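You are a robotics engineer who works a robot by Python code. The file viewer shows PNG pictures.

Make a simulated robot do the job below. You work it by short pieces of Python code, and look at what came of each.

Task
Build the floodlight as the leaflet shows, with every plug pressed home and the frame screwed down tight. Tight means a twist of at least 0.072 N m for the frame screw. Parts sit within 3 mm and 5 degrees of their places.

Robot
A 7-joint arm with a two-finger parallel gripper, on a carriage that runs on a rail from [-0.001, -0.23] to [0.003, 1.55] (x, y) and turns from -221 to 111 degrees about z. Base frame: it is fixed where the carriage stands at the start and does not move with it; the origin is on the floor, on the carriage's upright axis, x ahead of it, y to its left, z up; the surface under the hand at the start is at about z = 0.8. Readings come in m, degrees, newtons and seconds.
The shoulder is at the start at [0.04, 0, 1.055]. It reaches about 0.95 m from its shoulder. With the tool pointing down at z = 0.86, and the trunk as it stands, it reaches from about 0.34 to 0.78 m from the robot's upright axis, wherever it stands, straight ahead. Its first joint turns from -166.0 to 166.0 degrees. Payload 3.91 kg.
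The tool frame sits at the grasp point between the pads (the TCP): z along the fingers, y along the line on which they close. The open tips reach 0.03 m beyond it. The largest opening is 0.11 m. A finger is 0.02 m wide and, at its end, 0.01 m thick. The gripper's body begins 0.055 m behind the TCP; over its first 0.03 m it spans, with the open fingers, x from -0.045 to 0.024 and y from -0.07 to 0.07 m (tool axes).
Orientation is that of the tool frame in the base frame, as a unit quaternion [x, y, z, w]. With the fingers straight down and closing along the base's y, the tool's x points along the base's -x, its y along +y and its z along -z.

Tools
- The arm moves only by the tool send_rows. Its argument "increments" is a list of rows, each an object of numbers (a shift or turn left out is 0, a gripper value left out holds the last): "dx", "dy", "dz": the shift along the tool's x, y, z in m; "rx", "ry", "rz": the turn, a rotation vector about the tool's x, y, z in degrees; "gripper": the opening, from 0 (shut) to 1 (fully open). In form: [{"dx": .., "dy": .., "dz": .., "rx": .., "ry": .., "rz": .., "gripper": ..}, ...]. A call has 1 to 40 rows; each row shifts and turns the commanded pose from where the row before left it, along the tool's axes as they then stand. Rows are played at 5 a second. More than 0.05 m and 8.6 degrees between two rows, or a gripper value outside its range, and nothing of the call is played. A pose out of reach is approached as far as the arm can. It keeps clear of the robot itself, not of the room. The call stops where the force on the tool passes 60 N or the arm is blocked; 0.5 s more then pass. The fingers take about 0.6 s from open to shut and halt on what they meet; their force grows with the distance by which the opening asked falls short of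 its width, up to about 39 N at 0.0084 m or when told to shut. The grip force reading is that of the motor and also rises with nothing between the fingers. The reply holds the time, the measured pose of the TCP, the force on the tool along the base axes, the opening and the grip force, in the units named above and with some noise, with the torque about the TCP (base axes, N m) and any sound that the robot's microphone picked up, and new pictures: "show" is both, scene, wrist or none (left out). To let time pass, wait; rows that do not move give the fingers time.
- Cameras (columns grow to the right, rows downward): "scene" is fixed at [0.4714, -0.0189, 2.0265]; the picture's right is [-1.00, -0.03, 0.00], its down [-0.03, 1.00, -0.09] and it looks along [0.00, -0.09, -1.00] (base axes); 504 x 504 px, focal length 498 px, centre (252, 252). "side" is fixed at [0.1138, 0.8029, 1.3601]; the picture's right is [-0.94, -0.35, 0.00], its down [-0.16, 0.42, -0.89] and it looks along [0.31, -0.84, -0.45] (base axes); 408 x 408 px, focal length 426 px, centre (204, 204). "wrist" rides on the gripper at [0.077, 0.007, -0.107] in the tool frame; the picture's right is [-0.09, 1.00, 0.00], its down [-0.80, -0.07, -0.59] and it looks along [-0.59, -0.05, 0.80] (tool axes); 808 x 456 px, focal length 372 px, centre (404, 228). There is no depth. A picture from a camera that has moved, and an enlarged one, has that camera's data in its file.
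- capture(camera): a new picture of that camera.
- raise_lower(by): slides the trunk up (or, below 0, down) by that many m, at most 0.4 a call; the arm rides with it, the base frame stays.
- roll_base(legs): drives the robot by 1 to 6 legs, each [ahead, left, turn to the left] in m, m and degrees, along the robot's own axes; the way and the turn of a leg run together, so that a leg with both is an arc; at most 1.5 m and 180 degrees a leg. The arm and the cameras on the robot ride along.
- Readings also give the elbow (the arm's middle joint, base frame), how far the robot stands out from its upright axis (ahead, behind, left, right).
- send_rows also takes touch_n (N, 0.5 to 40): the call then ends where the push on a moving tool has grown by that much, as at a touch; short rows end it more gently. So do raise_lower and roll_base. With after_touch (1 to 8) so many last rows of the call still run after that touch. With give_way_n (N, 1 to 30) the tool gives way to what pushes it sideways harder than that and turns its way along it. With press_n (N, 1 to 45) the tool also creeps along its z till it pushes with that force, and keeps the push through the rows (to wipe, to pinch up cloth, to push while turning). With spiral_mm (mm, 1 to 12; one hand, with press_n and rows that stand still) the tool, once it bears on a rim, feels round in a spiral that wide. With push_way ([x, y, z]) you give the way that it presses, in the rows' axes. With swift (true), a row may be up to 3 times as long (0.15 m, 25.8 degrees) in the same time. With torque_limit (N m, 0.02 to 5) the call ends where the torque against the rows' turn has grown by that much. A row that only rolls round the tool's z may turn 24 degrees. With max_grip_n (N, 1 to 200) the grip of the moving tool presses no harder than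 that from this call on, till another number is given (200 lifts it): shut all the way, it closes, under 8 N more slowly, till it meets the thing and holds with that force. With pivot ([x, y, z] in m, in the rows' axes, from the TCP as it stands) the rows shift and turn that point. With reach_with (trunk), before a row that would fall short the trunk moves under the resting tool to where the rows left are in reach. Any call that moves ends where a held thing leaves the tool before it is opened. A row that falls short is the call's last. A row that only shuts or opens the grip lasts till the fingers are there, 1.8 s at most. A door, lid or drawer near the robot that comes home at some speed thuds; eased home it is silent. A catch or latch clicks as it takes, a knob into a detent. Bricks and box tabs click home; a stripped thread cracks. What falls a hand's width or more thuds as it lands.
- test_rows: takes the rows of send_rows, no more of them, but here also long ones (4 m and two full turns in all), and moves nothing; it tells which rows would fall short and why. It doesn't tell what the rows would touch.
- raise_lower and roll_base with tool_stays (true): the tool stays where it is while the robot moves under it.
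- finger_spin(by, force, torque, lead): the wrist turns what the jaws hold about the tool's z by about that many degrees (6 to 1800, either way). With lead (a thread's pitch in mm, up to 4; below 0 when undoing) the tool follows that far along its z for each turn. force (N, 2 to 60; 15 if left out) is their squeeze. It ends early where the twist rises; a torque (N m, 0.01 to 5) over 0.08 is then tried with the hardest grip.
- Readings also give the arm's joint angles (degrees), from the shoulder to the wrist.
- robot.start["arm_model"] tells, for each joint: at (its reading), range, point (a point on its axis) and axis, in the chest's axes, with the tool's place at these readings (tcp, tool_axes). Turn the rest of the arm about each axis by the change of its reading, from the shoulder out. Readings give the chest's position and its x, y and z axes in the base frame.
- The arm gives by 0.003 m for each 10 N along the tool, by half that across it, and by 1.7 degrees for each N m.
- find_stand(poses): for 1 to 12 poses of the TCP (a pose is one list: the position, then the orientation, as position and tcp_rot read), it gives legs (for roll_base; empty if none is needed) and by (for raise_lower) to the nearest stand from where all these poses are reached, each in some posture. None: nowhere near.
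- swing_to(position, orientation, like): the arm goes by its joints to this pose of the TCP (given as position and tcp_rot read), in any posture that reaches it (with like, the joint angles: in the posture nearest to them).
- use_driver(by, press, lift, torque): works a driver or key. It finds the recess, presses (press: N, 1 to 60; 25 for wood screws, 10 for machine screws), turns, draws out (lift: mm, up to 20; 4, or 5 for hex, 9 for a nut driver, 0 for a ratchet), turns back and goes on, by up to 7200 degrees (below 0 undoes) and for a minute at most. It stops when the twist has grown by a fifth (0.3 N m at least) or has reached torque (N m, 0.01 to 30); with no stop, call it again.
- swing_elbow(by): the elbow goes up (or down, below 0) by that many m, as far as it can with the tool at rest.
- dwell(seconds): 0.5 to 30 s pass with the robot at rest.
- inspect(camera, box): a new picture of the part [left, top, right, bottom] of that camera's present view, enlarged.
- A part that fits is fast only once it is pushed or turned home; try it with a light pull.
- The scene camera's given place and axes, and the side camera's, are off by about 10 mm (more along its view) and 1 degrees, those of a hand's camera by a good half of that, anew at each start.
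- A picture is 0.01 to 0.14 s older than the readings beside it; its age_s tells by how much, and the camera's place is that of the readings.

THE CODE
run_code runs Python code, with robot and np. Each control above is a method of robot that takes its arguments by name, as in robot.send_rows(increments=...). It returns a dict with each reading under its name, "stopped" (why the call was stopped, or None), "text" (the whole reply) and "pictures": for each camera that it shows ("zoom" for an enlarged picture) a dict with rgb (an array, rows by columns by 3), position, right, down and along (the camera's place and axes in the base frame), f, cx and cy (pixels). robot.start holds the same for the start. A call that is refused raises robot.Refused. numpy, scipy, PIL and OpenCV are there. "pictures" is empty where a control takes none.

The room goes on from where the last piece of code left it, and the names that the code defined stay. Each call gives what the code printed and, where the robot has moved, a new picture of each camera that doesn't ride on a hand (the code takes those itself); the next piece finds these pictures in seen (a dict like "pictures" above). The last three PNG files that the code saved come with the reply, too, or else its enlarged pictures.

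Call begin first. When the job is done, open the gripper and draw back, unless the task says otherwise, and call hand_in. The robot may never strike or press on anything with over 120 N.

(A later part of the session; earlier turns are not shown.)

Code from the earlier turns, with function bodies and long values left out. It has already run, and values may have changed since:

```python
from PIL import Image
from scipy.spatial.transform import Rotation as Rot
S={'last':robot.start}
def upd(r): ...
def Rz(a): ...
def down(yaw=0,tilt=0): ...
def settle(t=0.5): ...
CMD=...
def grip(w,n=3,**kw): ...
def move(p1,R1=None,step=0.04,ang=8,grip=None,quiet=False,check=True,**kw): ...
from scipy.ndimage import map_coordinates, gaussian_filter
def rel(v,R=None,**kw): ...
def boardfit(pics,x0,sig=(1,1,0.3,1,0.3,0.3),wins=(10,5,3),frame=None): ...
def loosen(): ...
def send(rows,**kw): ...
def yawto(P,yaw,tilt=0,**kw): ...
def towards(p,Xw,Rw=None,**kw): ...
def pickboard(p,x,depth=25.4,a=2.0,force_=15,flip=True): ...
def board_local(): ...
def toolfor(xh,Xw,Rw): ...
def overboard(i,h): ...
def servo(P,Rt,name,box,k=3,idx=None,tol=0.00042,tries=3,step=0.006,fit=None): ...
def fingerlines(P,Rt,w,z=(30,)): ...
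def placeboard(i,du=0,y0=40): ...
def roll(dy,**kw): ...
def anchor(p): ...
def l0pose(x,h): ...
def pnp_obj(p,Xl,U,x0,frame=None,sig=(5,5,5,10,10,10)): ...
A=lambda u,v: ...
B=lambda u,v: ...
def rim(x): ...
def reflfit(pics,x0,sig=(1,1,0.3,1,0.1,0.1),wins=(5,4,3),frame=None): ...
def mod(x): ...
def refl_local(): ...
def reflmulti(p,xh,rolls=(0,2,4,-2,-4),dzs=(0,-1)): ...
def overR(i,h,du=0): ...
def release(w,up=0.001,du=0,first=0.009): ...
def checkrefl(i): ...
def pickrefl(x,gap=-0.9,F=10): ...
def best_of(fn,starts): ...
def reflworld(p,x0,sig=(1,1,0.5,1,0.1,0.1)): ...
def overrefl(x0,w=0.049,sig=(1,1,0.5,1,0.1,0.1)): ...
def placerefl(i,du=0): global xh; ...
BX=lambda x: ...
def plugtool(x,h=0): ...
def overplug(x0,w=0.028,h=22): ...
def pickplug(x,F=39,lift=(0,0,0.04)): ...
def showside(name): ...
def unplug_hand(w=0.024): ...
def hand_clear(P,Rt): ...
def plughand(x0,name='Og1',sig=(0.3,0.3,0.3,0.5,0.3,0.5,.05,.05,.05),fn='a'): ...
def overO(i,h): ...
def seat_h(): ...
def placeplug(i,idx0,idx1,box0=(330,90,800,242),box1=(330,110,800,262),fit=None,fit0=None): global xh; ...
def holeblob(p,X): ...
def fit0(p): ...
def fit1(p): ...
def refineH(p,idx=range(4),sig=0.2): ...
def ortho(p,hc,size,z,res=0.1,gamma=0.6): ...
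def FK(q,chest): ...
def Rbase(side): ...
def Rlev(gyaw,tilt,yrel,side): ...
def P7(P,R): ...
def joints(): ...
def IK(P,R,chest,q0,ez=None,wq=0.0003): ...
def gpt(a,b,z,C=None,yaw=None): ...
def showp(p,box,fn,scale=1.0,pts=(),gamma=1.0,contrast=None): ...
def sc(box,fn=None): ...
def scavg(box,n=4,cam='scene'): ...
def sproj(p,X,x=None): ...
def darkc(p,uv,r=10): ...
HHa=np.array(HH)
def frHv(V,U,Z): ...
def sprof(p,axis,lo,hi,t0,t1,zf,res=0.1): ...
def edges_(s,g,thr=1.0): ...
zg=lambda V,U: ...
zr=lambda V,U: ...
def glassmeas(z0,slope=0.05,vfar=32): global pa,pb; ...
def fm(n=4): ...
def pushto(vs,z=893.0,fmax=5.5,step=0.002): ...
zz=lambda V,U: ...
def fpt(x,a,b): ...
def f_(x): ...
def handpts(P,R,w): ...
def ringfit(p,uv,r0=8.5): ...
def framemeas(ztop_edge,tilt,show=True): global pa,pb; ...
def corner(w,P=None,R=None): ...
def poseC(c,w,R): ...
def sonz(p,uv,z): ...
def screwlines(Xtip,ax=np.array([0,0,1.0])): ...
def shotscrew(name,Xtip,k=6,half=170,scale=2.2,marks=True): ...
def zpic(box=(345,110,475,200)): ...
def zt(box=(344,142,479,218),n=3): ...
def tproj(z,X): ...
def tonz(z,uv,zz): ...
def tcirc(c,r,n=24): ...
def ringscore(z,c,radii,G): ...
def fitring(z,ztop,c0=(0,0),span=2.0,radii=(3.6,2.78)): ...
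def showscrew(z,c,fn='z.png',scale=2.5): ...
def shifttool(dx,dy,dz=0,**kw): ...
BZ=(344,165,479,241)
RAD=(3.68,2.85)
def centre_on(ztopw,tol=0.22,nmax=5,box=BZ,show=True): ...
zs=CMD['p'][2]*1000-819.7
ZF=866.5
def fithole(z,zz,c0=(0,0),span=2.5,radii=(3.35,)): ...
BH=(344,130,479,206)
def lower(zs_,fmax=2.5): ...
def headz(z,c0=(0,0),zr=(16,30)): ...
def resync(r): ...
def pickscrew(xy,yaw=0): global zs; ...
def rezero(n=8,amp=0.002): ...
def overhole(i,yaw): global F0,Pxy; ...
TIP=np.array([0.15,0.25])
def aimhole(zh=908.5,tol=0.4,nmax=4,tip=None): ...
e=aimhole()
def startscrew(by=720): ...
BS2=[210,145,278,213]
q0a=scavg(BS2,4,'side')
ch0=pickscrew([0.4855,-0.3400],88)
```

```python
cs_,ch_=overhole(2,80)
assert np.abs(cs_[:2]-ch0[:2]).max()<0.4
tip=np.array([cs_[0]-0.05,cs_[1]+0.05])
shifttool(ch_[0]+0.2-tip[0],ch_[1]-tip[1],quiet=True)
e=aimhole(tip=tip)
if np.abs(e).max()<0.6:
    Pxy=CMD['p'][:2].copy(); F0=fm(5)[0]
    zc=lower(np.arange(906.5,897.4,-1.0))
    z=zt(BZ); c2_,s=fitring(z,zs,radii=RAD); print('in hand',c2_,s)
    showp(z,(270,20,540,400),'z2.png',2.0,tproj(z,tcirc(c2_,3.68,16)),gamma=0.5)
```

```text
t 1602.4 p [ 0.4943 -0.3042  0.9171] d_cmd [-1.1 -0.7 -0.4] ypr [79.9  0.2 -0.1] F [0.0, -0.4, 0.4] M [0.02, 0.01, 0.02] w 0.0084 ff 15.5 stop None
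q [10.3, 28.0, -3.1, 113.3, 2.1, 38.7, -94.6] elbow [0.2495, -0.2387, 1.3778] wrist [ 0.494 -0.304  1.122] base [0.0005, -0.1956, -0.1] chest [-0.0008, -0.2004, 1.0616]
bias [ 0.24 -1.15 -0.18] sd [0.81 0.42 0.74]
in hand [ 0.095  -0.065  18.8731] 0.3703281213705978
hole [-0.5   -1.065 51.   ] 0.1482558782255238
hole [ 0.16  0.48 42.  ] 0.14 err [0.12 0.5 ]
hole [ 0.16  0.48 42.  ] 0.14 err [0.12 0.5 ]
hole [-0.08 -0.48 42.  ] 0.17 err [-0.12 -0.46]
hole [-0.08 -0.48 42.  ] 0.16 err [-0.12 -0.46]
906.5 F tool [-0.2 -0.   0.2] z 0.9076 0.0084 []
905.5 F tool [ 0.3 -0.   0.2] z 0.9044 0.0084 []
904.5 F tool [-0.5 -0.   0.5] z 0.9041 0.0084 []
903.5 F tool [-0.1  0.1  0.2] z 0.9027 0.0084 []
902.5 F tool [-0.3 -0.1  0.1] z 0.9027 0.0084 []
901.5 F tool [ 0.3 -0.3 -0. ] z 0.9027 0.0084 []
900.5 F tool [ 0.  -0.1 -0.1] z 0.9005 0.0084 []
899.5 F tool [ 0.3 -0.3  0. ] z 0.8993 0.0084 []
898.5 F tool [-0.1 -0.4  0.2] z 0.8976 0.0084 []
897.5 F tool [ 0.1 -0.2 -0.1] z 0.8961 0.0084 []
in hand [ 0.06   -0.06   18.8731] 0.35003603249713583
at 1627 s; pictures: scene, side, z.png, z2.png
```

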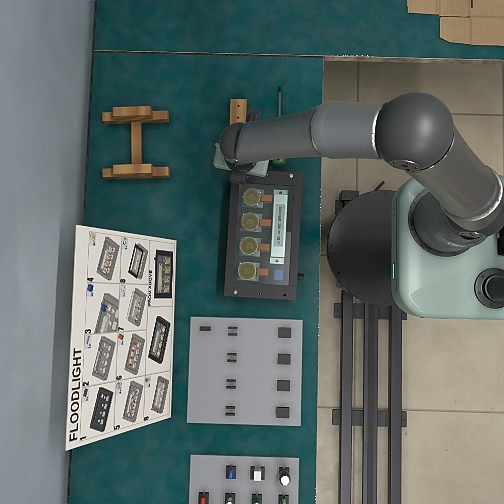

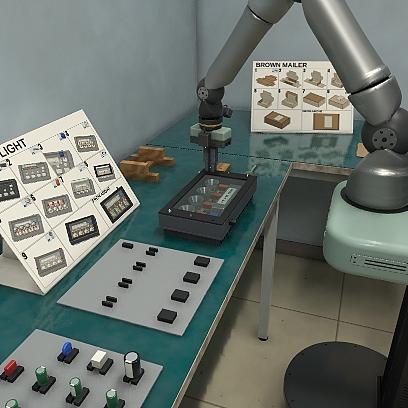

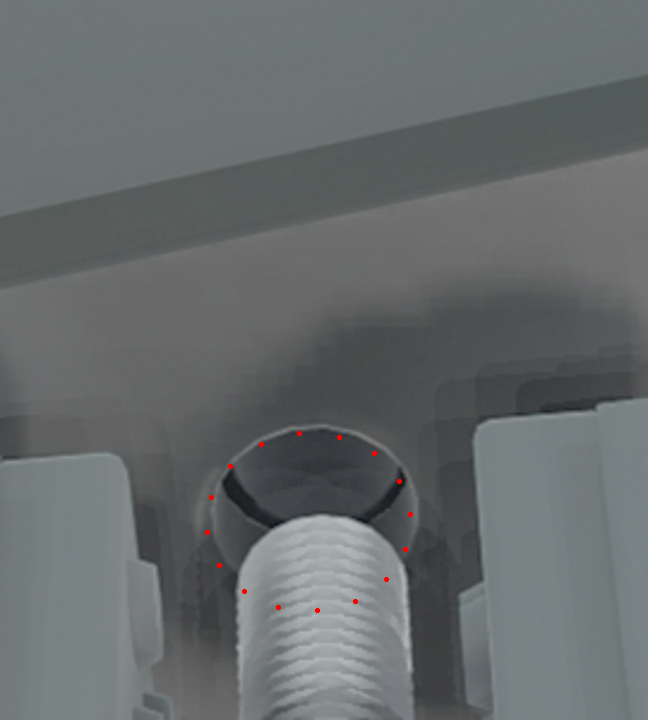

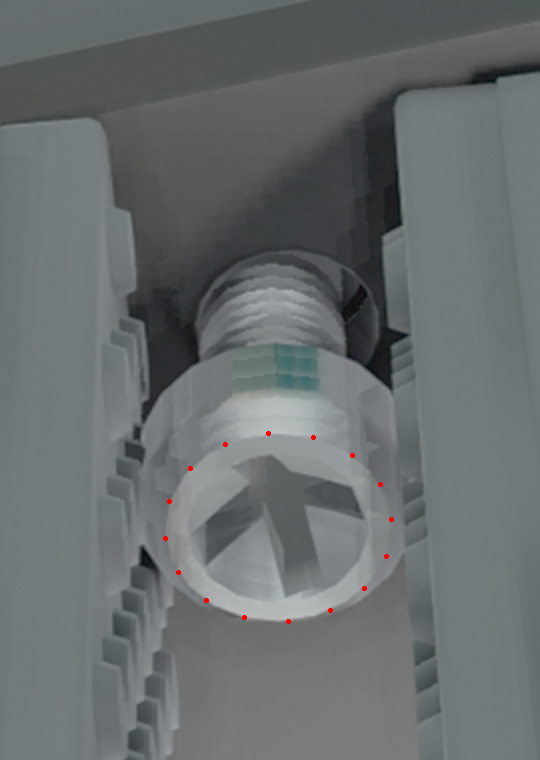

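```python
startscrew()
BS3=[180,140,248,208]
q2a=scavg(BS3,4,'side'); showp(q2a,(60,110,300,270),'d.png',4.0,gamma=0.7)
rel([0,0,0.02])
ch0=pickscrew([0.5650,-0.3863],0)
```

```text
dropped [ 0.1   0.5  22.55] 0.39 head top 875.0
before [ 0.  -0.3 24.5] 0.41
0]]
fingers rolled: 720.0
strokes: 5 [0.4964, -0.3031, 0.8973] [-13.8, 34.5, -32.8, 113.3, 27.8, 40.3, 64.2]
yaw -100.22689144943864
after [ 0.  -0.1 24.8] 0.44 [ 0.4964 -0.3031  0.8973]
t 1668.0 p [ 0.497  -0.3022  0.9322] d_cmd [ 0.3  0.5 -0.1] ypr [-100.3   -0.4   -0.2] F [0.5, 0.4, 0.5] M [0.01, -0.02, -0.01] w 0.0198 ff 0.1 stop None
t 1668.6 p [ 0.4959 -0.3017  0.9524] d_cmd [-0.5  0.7  0.1] ypr [-100.3   -0.3   -0.4] F [0.4, 0.5, 0.1] M [-0.01, -0.01, 0.0] w 0.0198 ff 0.1 stop None
t 1671.2 p [ 0.5311 -0.3457  0.9459] d_cmd [ 0.3 -1.  -0.2] ypr [-50.3   0.2  -0.2] F [-0.2, -0.3, -0.1] M [0.01, -0.03, 0.01] w 0.0198 ff 0.2 stop None
t 1673.0 p [ 0.5651 -0.3858  0.9404] d_cmd [0.1 0.4 0.3] ypr [ 0.  -0.1  0. ] F [-0.2, -0.6, 0.3] M [0.01, -0.01, 0.03] w 0.0198 ff 0.1 stop None
q [12.1, 36.5, -10.5, 93.5, 8.1, 50.6, -25.6] elbow [0.2879, -0.2597, 1.3422] wrist [ 0.563 -0.387  1.146] base [0.0005, -0.1956, -0.1] chest [-0.0007, -0.2004, 1.0616]
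t 1676.8 p [ 0.5621 -0.3868  0.8581] d_cmd [-2.4 -0.4  0.1] ypr [-0.2 -0.1  0.1] F [0.4, 0.6, 0.3] M [0.02, 0.03, -0.01] w 0.0198 ff 0.0 stop None
hover [-1.     0.405 38.3  ] 0.35328135797351334
t 1679.6 p [ 0.5651 -0.3865  0.8381] d_cmd [-0.3 -0.4 -0.4] ypr [-0.2 -0.1  0.1] F [-0.3, -0.4, 0.0] M [0.01, -0.03, -0.02] w 0.0198 ff 0.1 stop None
  off [-0.32 -0.06 18.83] 0.4
t 1682.7 p [ 0.565  -0.3865  0.8378] d_cmd [-0.4 -0.4 -0.7] ypr [-0.2 -0.1  0.1] F [0.05, -0.11, -0.15] M [0.0, 0.03, -0.04] w 0.008 ff 27.8 stop None
t 1683.2 p [ 0.5651 -0.3858  0.8416] d_cmd [-0.3  0.3  0.1] ypr [-0.2 -0.1  0.1] F [-0.2, 1.0, 0.5] M [-0.01, 0.03, -0.01] w 0.008 ff 27.9 stop None
in hand [-0.75   -0.095  18.8255] 0.34423058948418306
at 1683 s; pictures: scene, side, z2.png, d.png, z.png
```

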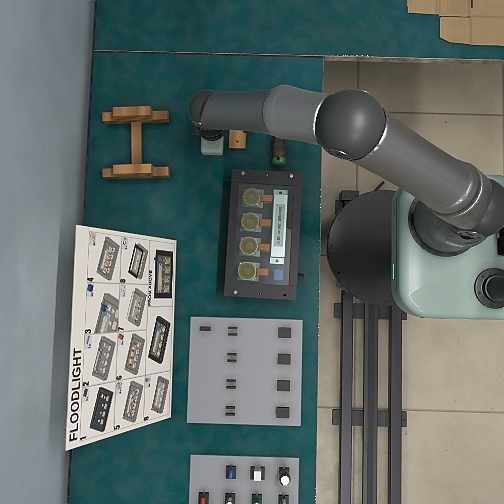

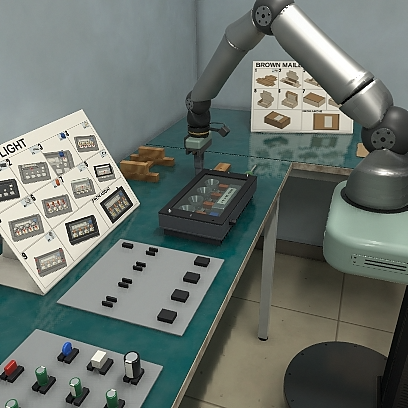

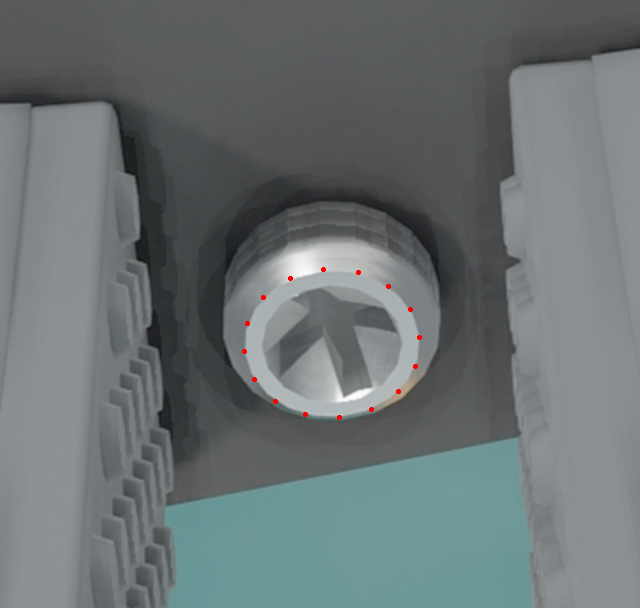

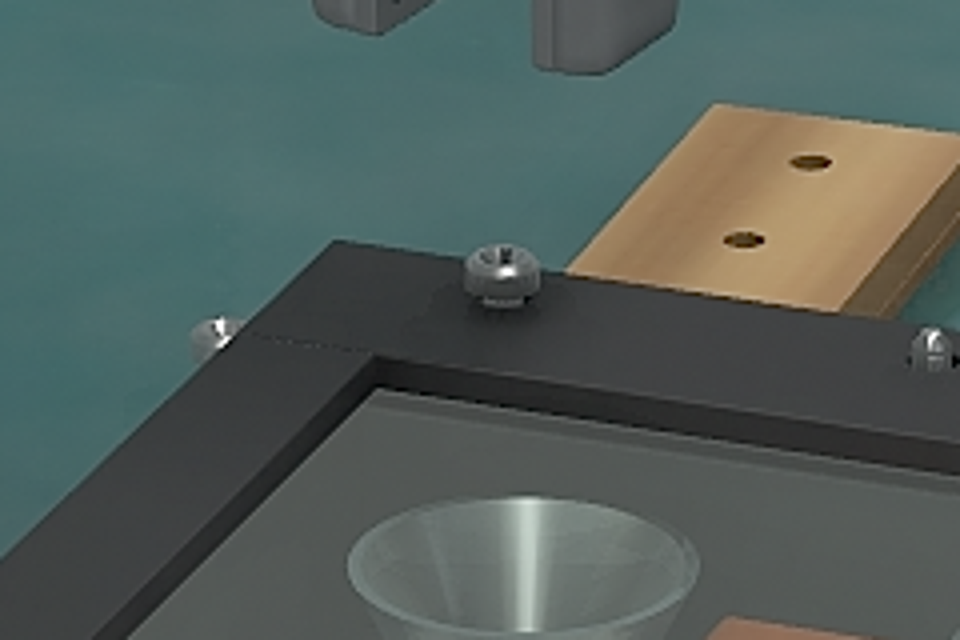

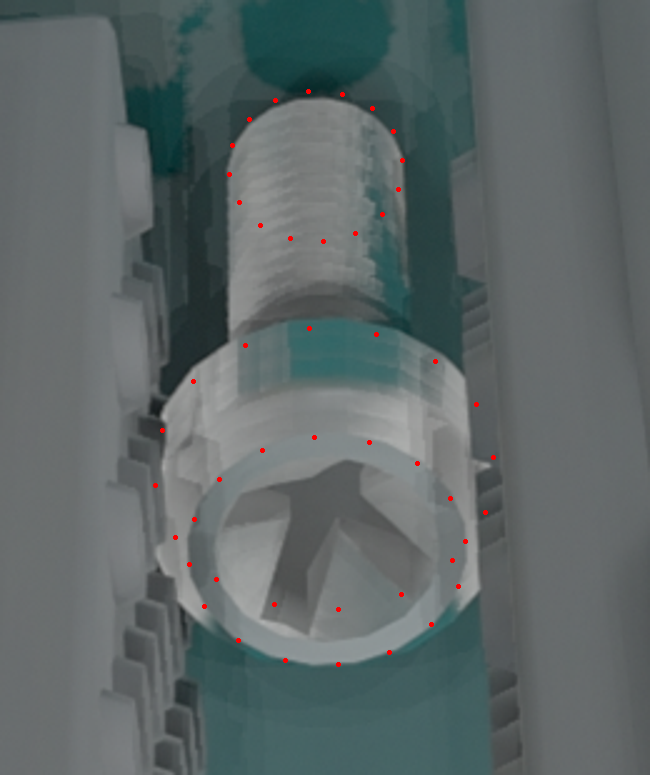

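```python
cs_,ch_=overhole(1,112)
assert np.abs(cs_[:2]-ch0[:2]).max()<0.4
tip=np.array([cs_[0]-0.05,cs_[1]+0.05])
shifttool(ch_[0]+0.2-tip[0],ch_[1]+0.1-tip[1],quiet=True)
e=aimhole(tip=tip)
if np.abs(e).max()<0.6:
    Pxy=CMD['p'][:2].copy(); F0=fm(5)[0]
    zc=lower(np.arange(906.5,897.4,-1.0))
    z=zt(BZ); c2_,s=fitring(z,zs,radii=RAD); print('in hand',c2_,s)
    showp(z,(270,20,540,400),'z2.png',2.0,tproj(z,tcirc(c2_,3.68,16)),gamma=0.5)
```

```text
t 1694.8 p [ 0.3933 -0.0215  0.9232] d_cmd [ 0.1  1.2 -0.6] ypr [55.9 -0.1 -0.1] F [0.2, -0.5, 0.0] M [-0.01, 0.02, 0.0] w 0.008 ff 28.2 stop None
t 1696.7 p [ 0.3929 -0.0218  0.9179] d_cmd [-0.3  0.8  0.4] ypr [111.9  -0.2   0.1] F [-0.3, 0.3, -0.1] M [-0.03, -0.01, 0.0] w 0.008 ff 27.7 stop None
q [-9.6, 21.5, 19.5, 126.6, -12.6, 33.7, -73.3] elbow [0.2072, -0.1607, 1.4015] wrist [ 0.394 -0.022  1.122] base [0.0005, -0.1956, -0.1] chest [0.0006, -0.2004, 1.0609]
bias [-0.83  0.57 -0.8 ] sd [0.55 0.89 0.66]
in hand [-0.655   0.03   18.8255] 0.4922496196821965
hole [ 0.625  0.315 51.   ] 0.19045364251651373
hole [-0.56 -0.8  42.01] 0.23 err [ 0.15 -0.88]
hole [-0.96  0.72 42.01] 0.23 err [-0.25  0.64]
hole [-0.88  0.72 42.01] 0.23 err [-0.17  0.64]
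hole [ 0.4  -0.48 42.01] 0.21 err [ 1.11 -0.56]
at 1708 s; pictures: scene, side, z.png
```

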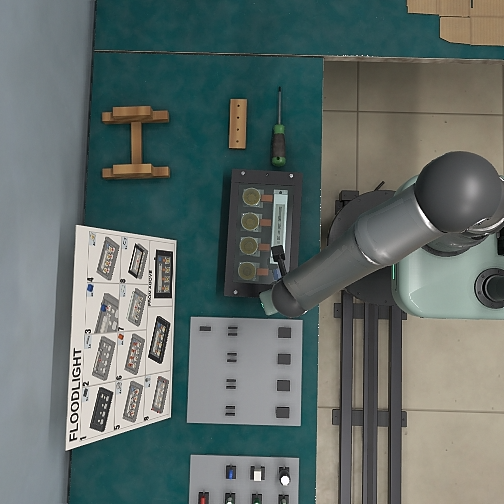

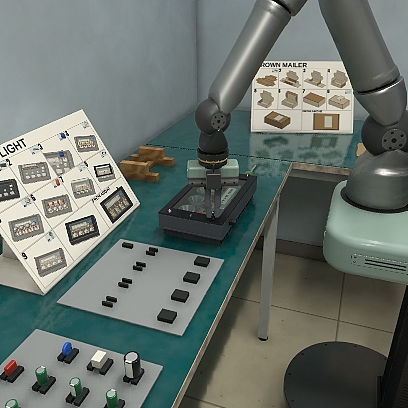

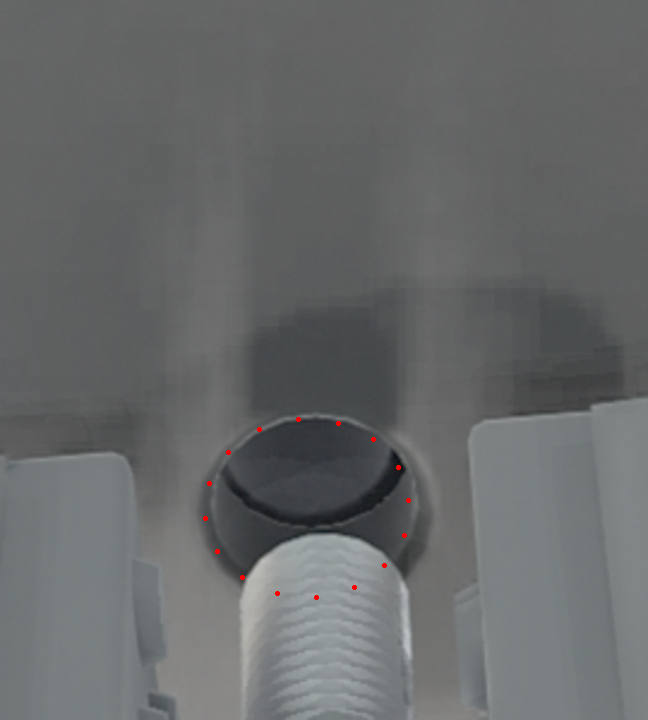

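```python
e=np.array([0.4,-0.57])/0.6
for i in range(4):
    shifttool(e[0]*0.6,e[1]*0.6,-5,quiet=True)
    e=aimhole(tip=tip,nmax=1)
    if np.abs(e).max()<0.5: break
if np.abs(e).max()<0.6:
    Pxy=CMD['p'][:2].copy(); F0=fm(5)[0]
    zc=lower(np.arange(906.5,897.4,-1.0))
    z=zt(BZ); c2_,s=fitring(z,zs,radii=RAD); print('in hand',c2_,s)
    showp(z,(270,20,540,400),'z2.png',2.0,tproj(z,tcirc(c2_,3.68,16)),gamma=0.5)
```

```text
hole [-0.8   0.64 42.  ] 0.23 err [-0.09  0.56]
hole [-0.8 -0.8 42. ] 0.2 err [-0.09 -0.88]
hole [-1.04 -0.24 42.  ] 0.2 err [-0.33 -0.32]
906.5 F tool [-0.   0.5  0.3] z 0.9053 0.008 []
905.5 F tool [-0.2  0.3 -0.1] z 0.9051 0.008 []
904.5 F tool [-0.3  0.5 -0.2] z 0.9036 0.008 []
903.5 F tool [-0.3  0.  -0. ] z 0.9035 0.008 []
902.5 F tool [-0.2  0.1  0.1] z 0.902 0.008 []
901.5 F tool [ 0.1  0.2 -0.4] z 0.9011 0.008 []
900.5 F tool [ 0.2  0.4 -0.3] z 0.9006 0.008 []
899.5 F tool [-0.7  0.1 -0.1] z 0.8994 0.008 []
898.5 F tool [0.  0.4 0.1] z 0.8969 0.008 []
897.5 F tool [-0.5  0.3 -0.2] z 0.8968 0.008 []
in hand [-0.685  -0.155  18.8255] 0.4901987823529331
at 1727 s; pictures: scene, side, z.png, z2.png
```

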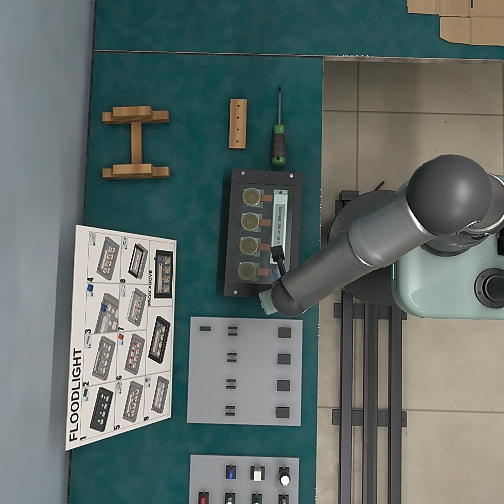

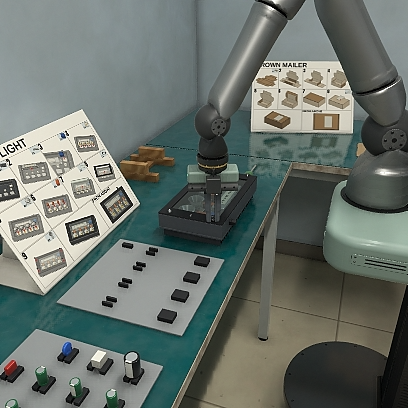

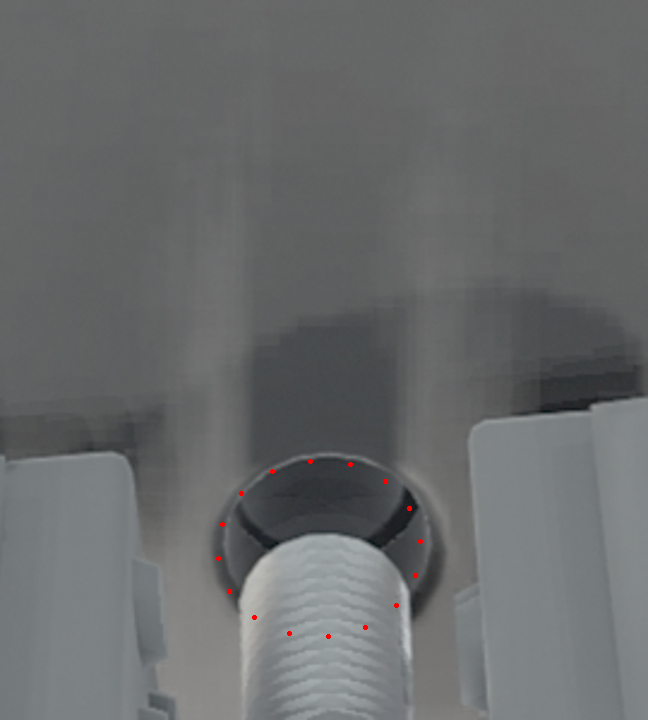

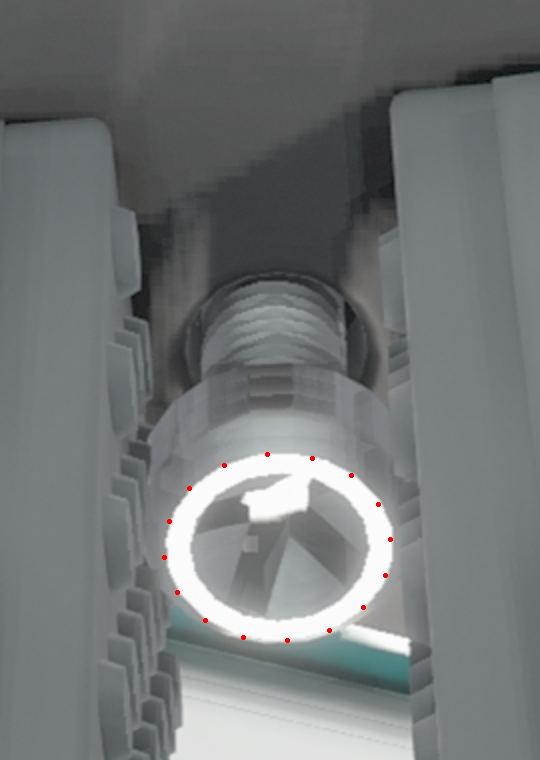

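```python
grip(0.0115,n=4)
shifttool(-0.7,0,-0.3,quiet=True); settle(0.5)
z=zt(BZ); c,s=headz(z,(0.1,0),(17,30)); ht=CMD['p'][2]*1000-c[2]; print('dropped',c,round(s,2),'head top',round(ht,1))
assert 871.5<ht<876
grip(0.016,n=2)
shifttool(0,c[1]*0.5,0,quiet=True)
move(np.r_[CMD['p'][:2],0.8994],CMD['R'],quiet=True); settle(0.5)
z=zt(BZ); c0_,s=headz(z,(0.0,0),(20,30)); print('before',c0_,round(s,2))
r=robot.finger_spin(by=720,force=15,torque=0.1,lead=0.8); print(r['text'].split('chest axes')[1][50:], r['position'], r['joint angles'])
print('yaw',resync(r))
z=zt(BZ); c,s=headz(z,(0.0,0),(20,30)); print('after',c,round(s,2),CMD['p'])
showp(z,(200,20,600,400),'z2.png',1.6,tproj(z,tcirc(c,3.68,16)),gamma=0.5)
grip(0.02,n=2); rel([0,0,0.035])
BS=[158,185,226,253]
q1a=scavg(BS,4,'side'); showp(q1a,(20,110,400,250),'d.png',3.2,gamma=0.7)
```

```text
dropped [ 0.1  0.2 22.7] 0.49 head top 875.1
before [ 0.    0.3  24.95] 0.49
0]]
fingers rolled: 720.0
strokes: 5 [0.393, -0.0227, 0.8981] [-48.4, 25.2, -25.1, 127.1, 20.5, 31.5, 77.0]
yaw -69.3179260032835
after [ 0.    0.   24.35] 0.4 [ 0.393  -0.0227  0.8981]
t 1768.7 p [ 0.3931 -0.0239  0.932 ] d_cmd [ 0.1 -0.7 -0.6] ypr [-69.3   0.2   0. ] F [-0.1, 0.7, 1.0] M [0.03, 0.01, -0.03] w 0.0199 ff 0.0 stop None
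at 1769 s; pictures: scene, side, z2.png, d.png
```

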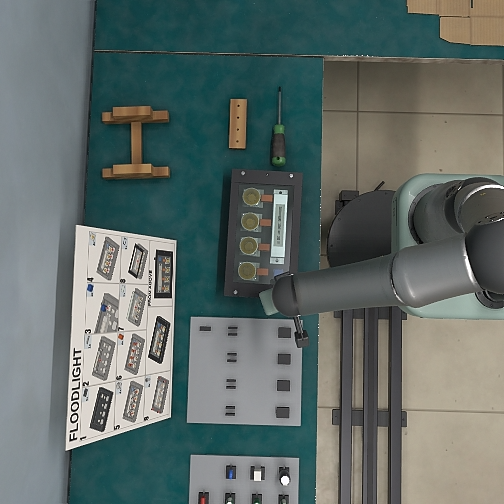

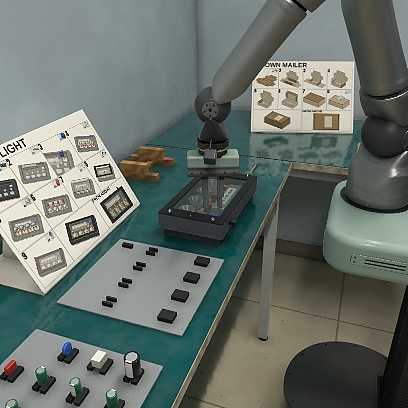

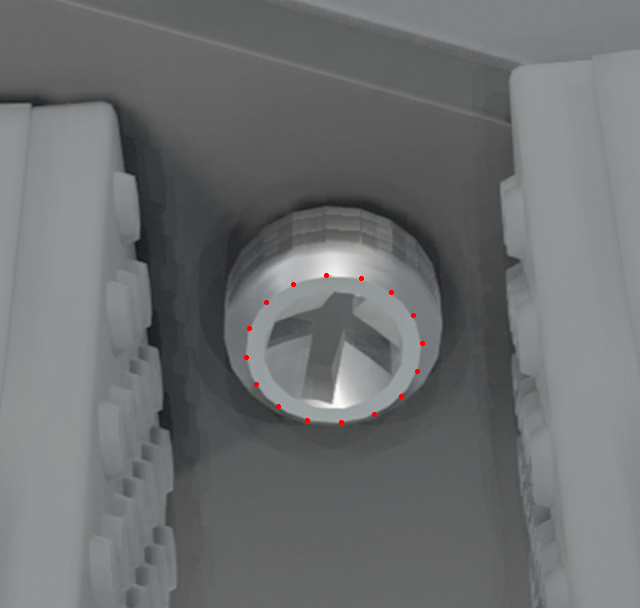

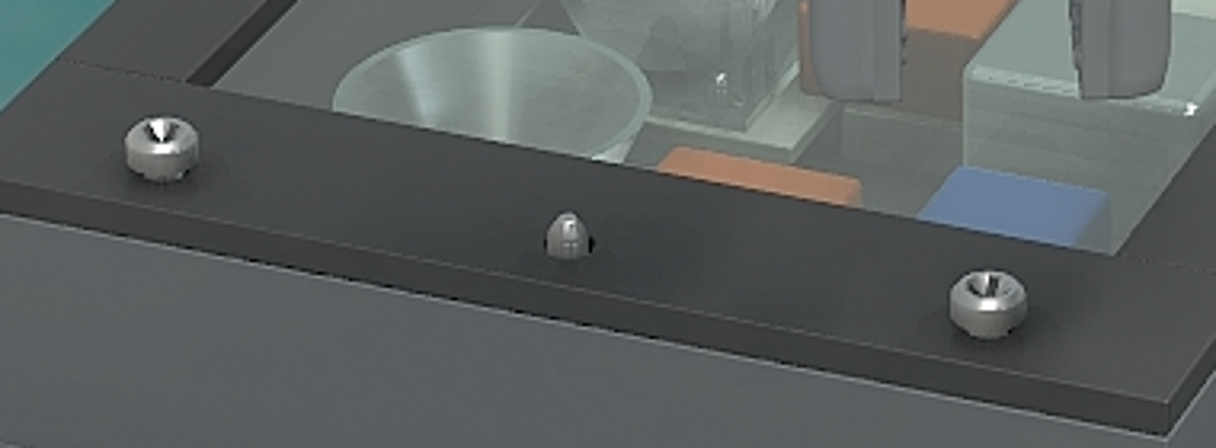

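```python
def onscrew(i,yaw,headtop=872.3):
    grip(0.020,n=2)
    if CMD['p'][2]<0.929: move(np.r_[CMD['p'][:2],0.93],CMD['R'],step=0.01,quiet=True)
    yawto(np.r_[HHa[i][:2],0.93],yaw,quiet=True); joints()
    move(np.r_[HHa[i][:2],0.905],down(yaw),step=0.006,quiet=True)
    move(np.r_[HHa[i][:2],0.900],down(yaw),step=0.002,quiet=True)
    F0=fm(5)[0]; P_=CMD['p'].copy(); zs_=[]
    for z_ in np.arange(898.5,893,-0.5):
        move(np.r_[P_[:2],z_/1000],CMD['R'],quiet=True); f=fm(4)[0][2]-F0[2]; zs_.append((z_,round(f,1)))
        if f>2.5: break
    print(zs_)
    zc=z_+f/3.3   # commanded height of first touch
    CMD['p'][2]+= (896.5-zc)/1000; CMD['vp']=0.01; print('touch at',round(zc,2))
    move(np.r_[CMD['p'][:2],0.9000],CMD['R'],quiet=True); settle(0.5)
    z=zt(BZ); c,s=fitring(z,900.0-headtop,radii=RAD); print('head',c.round(2),round(s,2))
    shifttool(c[0]*0.8,c[1]*0.8,quiet=True)
    move(np.r_[CMD['p'][:2],0.8976],CMD['R'],quiet=True); settle(0.5)
    z=zt(BZ); c,s=fitring(z,897.6-headtop,radii=RAD); print('head',c.round(2),round(s,2), 'F',(fm(5)[0]-F0).round(1))
    showp(z,(200,20,600,400),'z.png',1.4,tproj(z,tcirc(c,3.68,16)),gamma=0.5)
    return c
c=onscrew(1,112)
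```

```text
q [-13.9, 19.5, 14.4, 126.1, -8.2, 35.3, -77.9] elbow [0.1956, -0.1512, 1.4073] wrist [ 0.395 -0.023  1.134] base [0.0005, -0.1956, -0.1] chest [0.0006, -0.2004, 1.0609]
[(np.float64(898.5), np.float64(-0.1)), (np.float64(898.0), np.float64(-0.2)), (np.float64(897.5), np.float64(0.3)), (np.float64(897.0), np.float64(-0.1)), (np.float64(896.5), np.float64(0.2)), (np.float64(896.0), np.float64(2.8))]
touch at 896.86
head [-0.18 -0.6  27.7 ] 0.49
head [ 0.66  0.72 25.3 ] 0.49 F [-0.1  0.1 -0.1]
at 1790 s; pictures: scene, side, z.png
```

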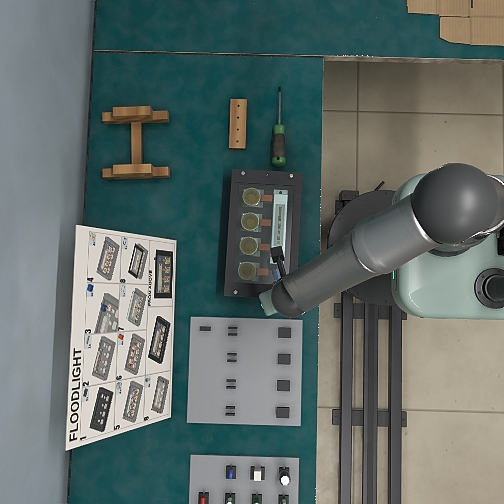

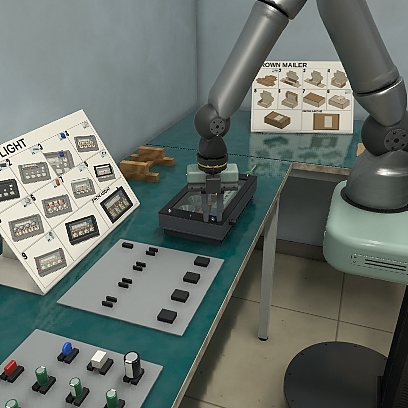

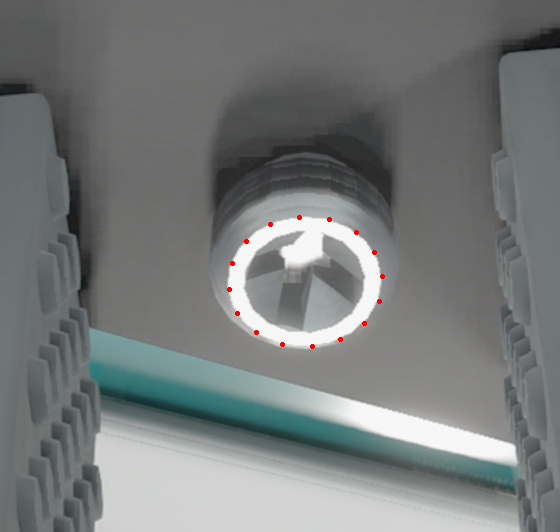

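```python
shifttool(0.25,0.3,quiet=True)
r=robot.finger_spin(by=1080,force=15,torque=0.11,lead=0.1); print(r['text'])
print('yaw',resync(r))
z=zt(BZ); c,s=headz(z,(0.0,0),(20,30)); print('after',c,round(s,2),CMD['p'])
showp(z,(200,20,600,400),'z2.png',1.6,tproj(z,tcirc(c,3.68,16)),gamma=0.5)
q1b=scavg(BS,4,'side'); showp(q1b,(20,110,400,250),'d.png',3.2,gamma=0.7)
```

```text
time: 1857.4
position: [0.3948, -0.0239, 0.8976]
tcp_rot: [0.068, 0.998, -0.004, 0.003]
ft_force: [-0.5, -0.4, 0.4]
mean force: [0.11, -0.15, 0.02]
moment: [0.0, 0.01, 0.01]
grip_width: 0.0146
finger_force: 0.1
joint angles: [-33.7, 23.2, -7.8, 127.0, 5.0, 30.0, 30.0]
elbow: [0.1992, -0.1022, 1.3976]
trunk travel left (down, up): [-0.506, 0.084]
robot x, y, heading: [0.0005, -0.1956, -0.1]
stands out: [0.451, 0.209, 1.961, 0.24]
chest position: [0.0006, -0.2004, 1.0609]
chest axes: [[1.0, 0.0, 0.0], [0.0, 1.0, 0.0], [0.0, 0.0, 1.0]]
fingers rolled: 827.0
strokes: 9
stopped: the twist at the wrist rose to the torque asked for
yaw -7.794376575769171
after [ 0.   -0.1  28.55] 0.48 [ 0.3948 -0.0239  0.8976]
at 1857 s; pictures: scene, side, z2.png, d.png
```

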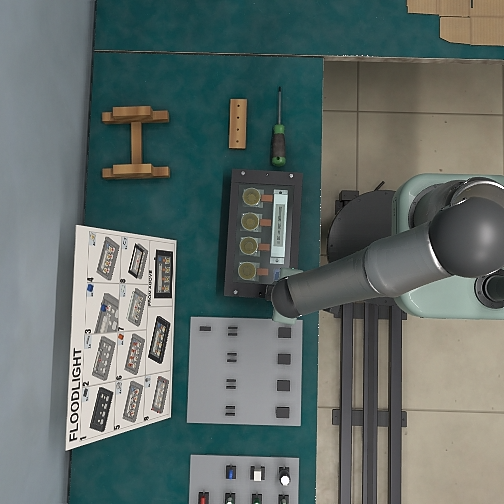

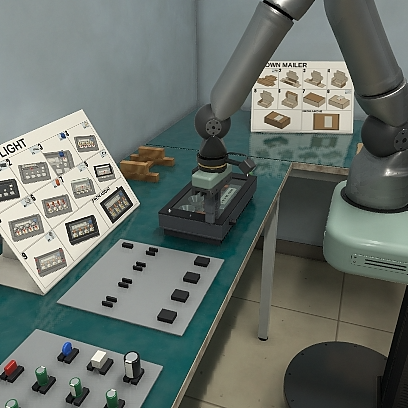

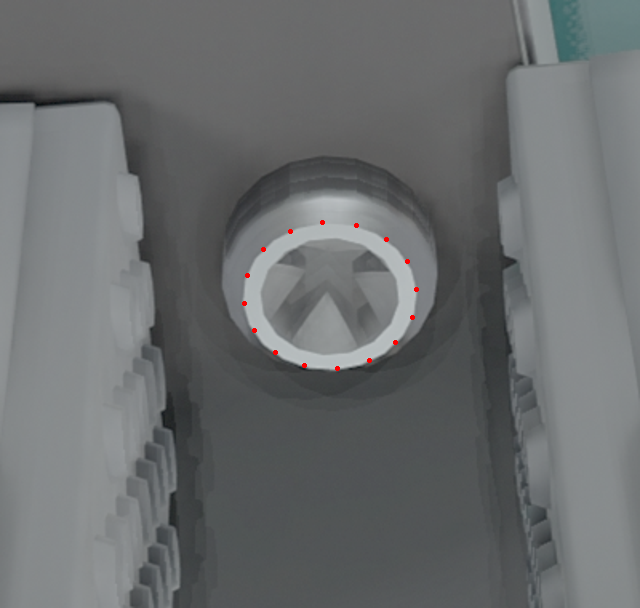

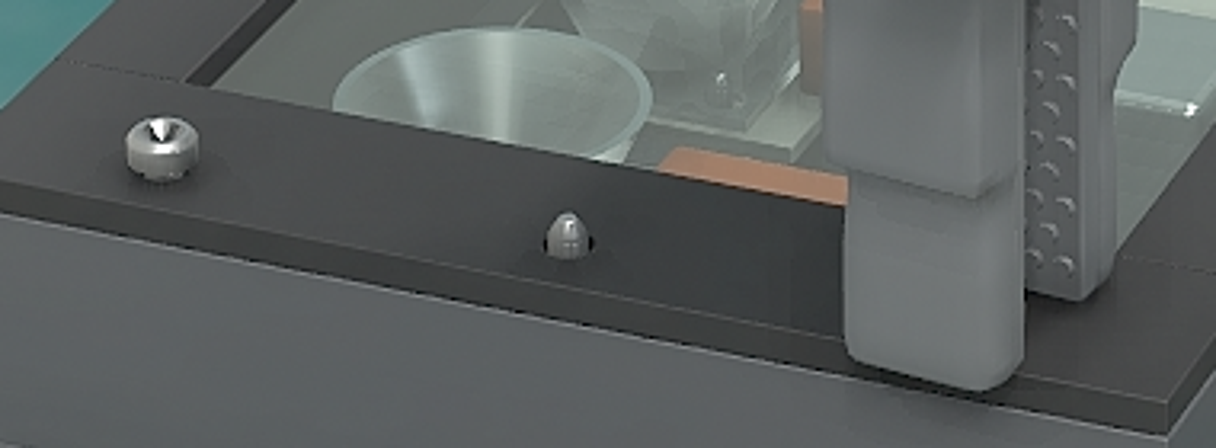

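```python
def mz(n=10):
    Ms=[];Fs=[]
    for i in range(n):
        r=robot.send_rows(increments=[{}]); Ms.append(r['moment']); Fs.append(r['ft_force'])
        h=[l for l in r['text'].split('\n') if 'heard' in l]
        if h: print(h)
    upd(r); return np.mean(Ms,0),np.mean(Fs,0),r
def crossang(z,c):
    G=gaussian_filter(z['rgb'].mean(2),0.8); a=np.radians(np.arange(0,360,1.0)); prof=0
    for r_ in (1.6,1.9,2.2,2.5):
        uv=tproj(z,c+np.c_[r_*np.cos(a),r_*np.sin(a),0*a]); prof=prof+map_coordinates(G,[uv[:,1],uv[:,0]],order=1)
    return prof
def verify(target=0.115,maxdeg=14,stepdeg=1.0):
    M0,Fo,r=mz(10)
    grip(0.012,n=2); grip(0.0,n=5); M1,F1,r=mz(10); print('gripped: w',r['grip_width'],'ff',r['finger_force'],'dM',(M1-M0).round(3),'dF',(F1-Fo).round(1))
    z0=zt(BZ); tot=0; res=[]
    while tot<maxdeg:
        r=send([{'rz':stepdeg},{}]); tot+=stepdeg; S['yaw']-=stepdeg
        h=[l for l in r['text'].split('\n') if 'heard' in l]
        M_,F_,r=mz(8); res.append(M_[2]-M0[2]); print(tot,'Mz',round(M_[2]-M0[2],3),'F',(F_-Fo).round(1),h)
        if M_[2]-M0[2]>target: break
    M_,F_,r=mz(16); print('held Mz',round(M_[2]-M0[2],3),'Fz',round(F_[2]-Fo[2],1))
    z1=zt(BZ)
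    a=np.hstack([q['rgb'][40:300,290:530] for q in (z0,z1)])
    Image.fromarray((np.clip(a/255,0,1)**0.5*255).astype(np.uint8)).resize((480*2,260*2),Image.BICUBIC).save('v.png')
    grip(0.016,n=4)
    return M_[2]-M0[2]
z=zt(BZ); c,s=fitring(z,CMD['p'][2]*1000-870.7,radii=RAD); print(c)
shifttool(c[0]*0.7,c[1]*0.7,quiet=True)
verify()
```

```text
[ 0.97  -0.095 26.9  ]
gripped: w 0.0075 ff 39.3 dM [0.013 0.001 0.025] dF [-0.1  0.3 -0.2]
1.0 Mz 0.042 F [-0.3  0.2  0.1] []
2.0 Mz 0.052 F [-0.1  0.2  0.1] []
3.0 Mz 0.016 F [-0.2 -0.1 -0.1] []
4.0 Mz 0.033 F [-0.1  0.1 -0.1] []
5.0 Mz 0.049 F [-0.1  0.2 -0. ] []
6.0 Mz 0.006 F [ 0.1 -0.3  0.7] []
7.0 Mz 0.017 F [-0.4 -0.2 -0.2] []
8.0 Mz 0.032 F [-0.3  0.   0.1] []
9.0 Mz 0.029 F [0.  0.3 0.4] []
10.0 Mz 0.006 F [-0.2 -0.2  0.3] []
11.0 Mz 0.053 F [-0.2 -0.3  0.3] []
12.0 Mz 0.036 F [-0.   0.1  0.2] []
13.0 Mz 0.036 F [ 0.3  0.1 -0.1] []
14.0 Mz 0.038 F [-0.3  0.3 -0.3] []
held Mz 0.014 Fz 0.1
at 1913 s; pictures: scene, side, v.png
```

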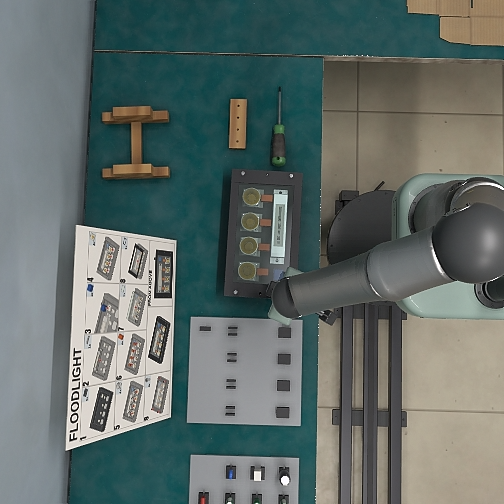

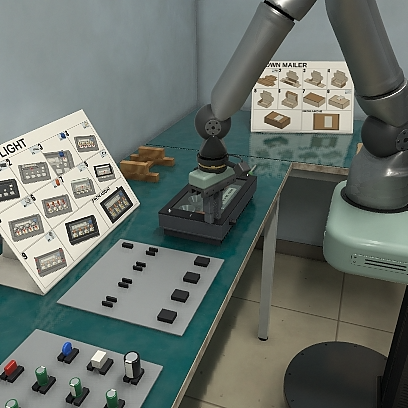

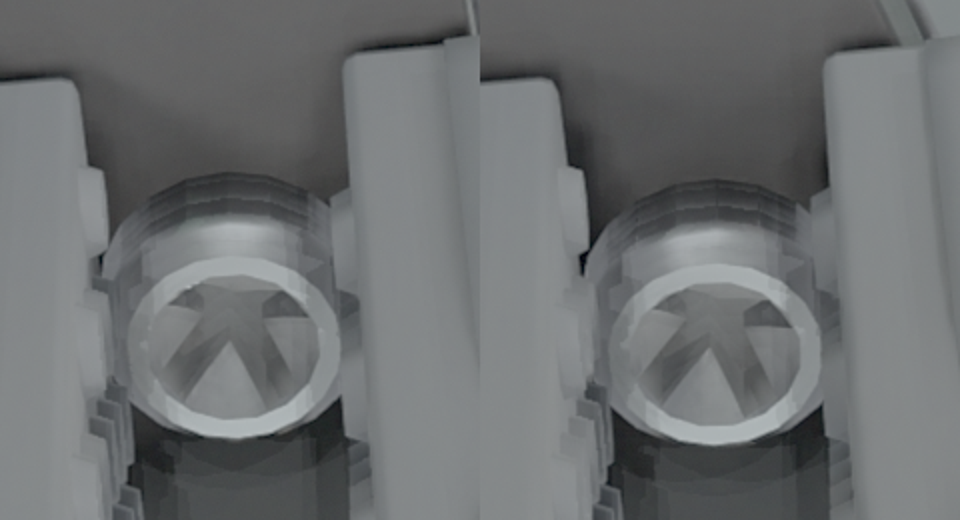

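```python
Pk=CMD['p'].copy()
rel([0,0,0.035])
q1b=scavg(BS,4,'side')
a=np.hstack([q['rgb'][180:230,300:360] for q in (q1a,q1b)])
Image.fromarray((np.clip(a/255,0,1)**0.6*255).astype(np.uint8)).resize((120*9,50*9),Image.BICUBIC).save('d.png')
Ms=[robot.send_rows(increments=[{}])['moment'][2] for i in range(40)]
print(Ms, np.mean(Ms), np.std(Ms))
```

```text
t 1914.0 p [ 0.3934 -0.0235  0.9345] d_cmd [-0.4  0.2  1.1] ypr [-21.6  -0.6  -0.3] F [-1.3, 0.5, -0.7] M [-0.01, 0.04, 0.01] w 0.0163 ff 0.2 stop None
[-0.04, -0.01, 0.02, -0.02, -0.01, 0.0, 0.0, -0.01, -0.03, -0.02, -0.04, -0.02, 0.0, -0.02, -0.01, 0.0, 0.0, -0.01, -0.02, 0.0, 0.01, 0.02, -0.04, -0.01, 0.02, 0.0, -0.01, 0.01, 0.0, 0.0, 0.0, 0.0, -0.05, 0.02, 0.0, -0.02, 0.01, 0.02, -0.03, 0.01] -0.007000000000000001 0.017776388834631177
at 1926 s; pictures: scene, side, d.png
```

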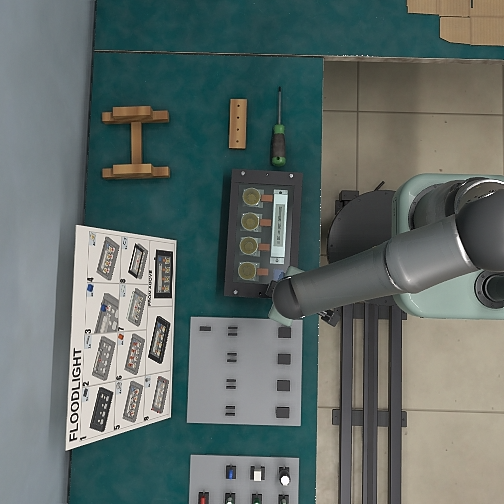

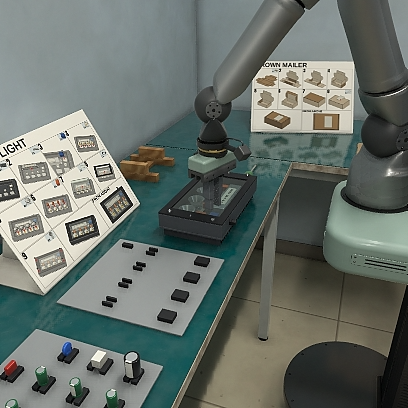

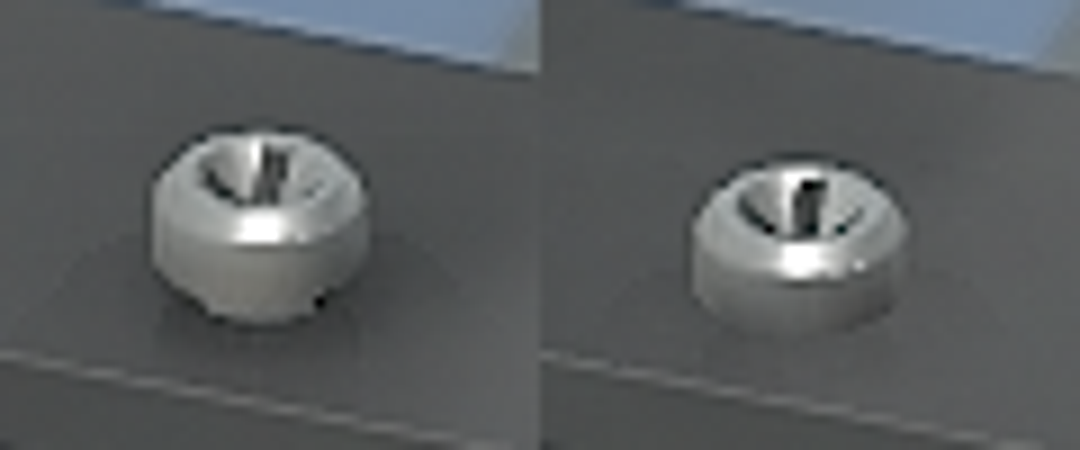

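```python
def tq(rows,lim):
    r=robot.send_rows(increments=rows,torque_limit=lim); upd(r); return r
def yawof(r):
    R=Rot.from_quat(r['tcp_rot']).as_matrix(); return np.degrees(np.arctan2(-R[1,0],-R[0,0]))
sg=-1
for lim in (0.05,0.05,0.035,0.035,0.025,0.025):
    y0=yawof(robot.send_rows(increments=[{}]))
    r=tq([{'rz':2.0*sg}]*15,lim); print(lim,sg,r['stopped'],round(y0-yawof(r),1),r['moment'])
    sg=-sg
print(resync(r))
```

```text
0.05 -1 None -29.7 [0.0, 0.0, -0.02]
0.05 1 None 29.9 [0.0, 0.02, 0.0]
0.035 -1 None -29.9 [0.0, 0.01, -0.02]
0.035 1 None 29.7 [-0.01, -0.05, -0.01]
0.025 -1 None -29.6 [0.03, 0.0, 0.02]
0.025 1 None 29.8 [-0.01, -0.03, -0.01]
-21.67471467243582
at 1948 s; pictures: scene, side
```

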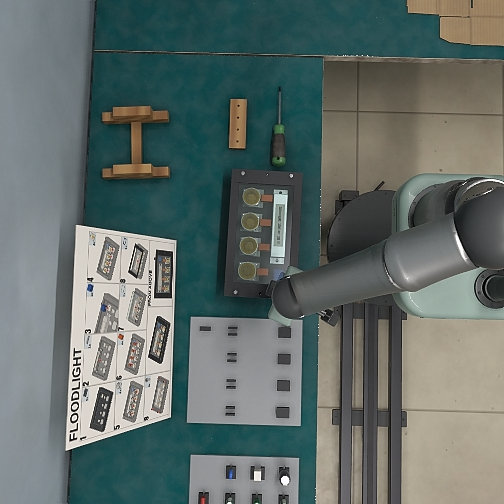

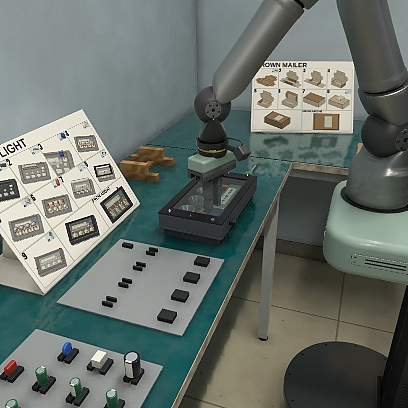

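```python
def seat_on(headtop=870.7):
    y=S['yaw']
    move(np.r_[CMD['p'][:2],0.905],down(y),step=0.006,quiet=True)
    rezero(6)
    move(np.r_[HHa[S['i']][:2],0.9005],down(y),step=0.002,quiet=True); settle(0.5)
    z=zt(BZ); c,s=fitring(z,900.5-headtop,radii=RAD); print('head',c.round(2),round(s,2))
    shifttool(c[0]*0.5,c[1]*0.5,quiet=True)
    F0=fm(5)[0]
    move(np.r_[CMD['p'][:2],0.8976],down(y),quiet=True); settle(0.5)
    z=zt(BZ); c,s=fitring(z,897.6-headtop,radii=RAD); print('head',c.round(2),round(s,2),(fm(5)[0]-F0).round(1))
def twist(lim,n=10,stepdeg=1.0,tag=None):
    grip(0.012,n=2); grip(0.0,n=5)
    F,Mm,r=fm(4); y0=yawof(r); z0=zt(BZ,2)
    r=tq([{'rz':stepdeg}]*n,lim); y1=yawof(r)
    dy=(y0-y1+180)%360-180
    print('limit',lim,'| turned',round(dy,1),'|',r['stopped'],'| M',r['moment'],'F',r['ft_force'],'gripF',F.round(1),[l for l in r['text'].split('\n') if 'heard' in l])
    z1=zt(BZ,2)
    if r['stopped']: resync(r)
    else:
        CMD['R']=CMD['R']@Rz(stepdeg*n); S['yaw']-=stepdeg*n
    grip(0.014,n=3)
    return z0,z1,r
def showpairs(L,fn='v.png'):
    a=np.vstack([np.hstack([l[k]['rgb'][90:290,300:520] for l in L]) for k in (0,1)])
    Image.fromarray((np.clip(a/255,0,1)**0.5*255).astype(np.uint8)).resize((int(a.shape[1]*1.6),int(a.shape[0]*1.6)),Image.BICUBIC).save(fn)
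S['i']=1; grip(0.02,n=2); seat_on()
L=[]
for lim in (0.04,0.06,0.08):
    L.append(twist(lim,n=8))
    if not L[-1][2]['stopped']: break
showpairs(L)
```

```text
bias [-0.25 -0.63 -0.75] sd [0.44 0.41 0.46]
head [ 0.1  -0.32 29.8 ] 0.46
head [-0.03 -0.31 26.9 ] 0.47 [ 0.  -0.   0.4]
limit 0.04 | turned 0.2 | stopped in row 2: the torque grew by the amount asked; the commanded pose is now the measured one | M [-0.01, 0.05, 0.03] F [0.0, 0.5, -0.1] gripF [-0.2 -1.3  0.2] []
limit 0.06 | turned 0.1 | stopped in row 2: the torque grew by the amount asked; the commanded pose is now the measured one | M [0.02, 0.03, 0.05] F [-0.2, -0.5, 0.6] gripF [-0.2  0.1 -0. ] []
limit 0.08 | turned 0.1 | stopped in row 2: the torque grew by the amount asked; the commanded pose is now the measured one | M [0.01, 0.08, 0.06] F [-0.6, -0.1, -0.5] gripF [ 0.  -0.   0.3] []
at 1974 s; pictures: scene, side, v.png
```

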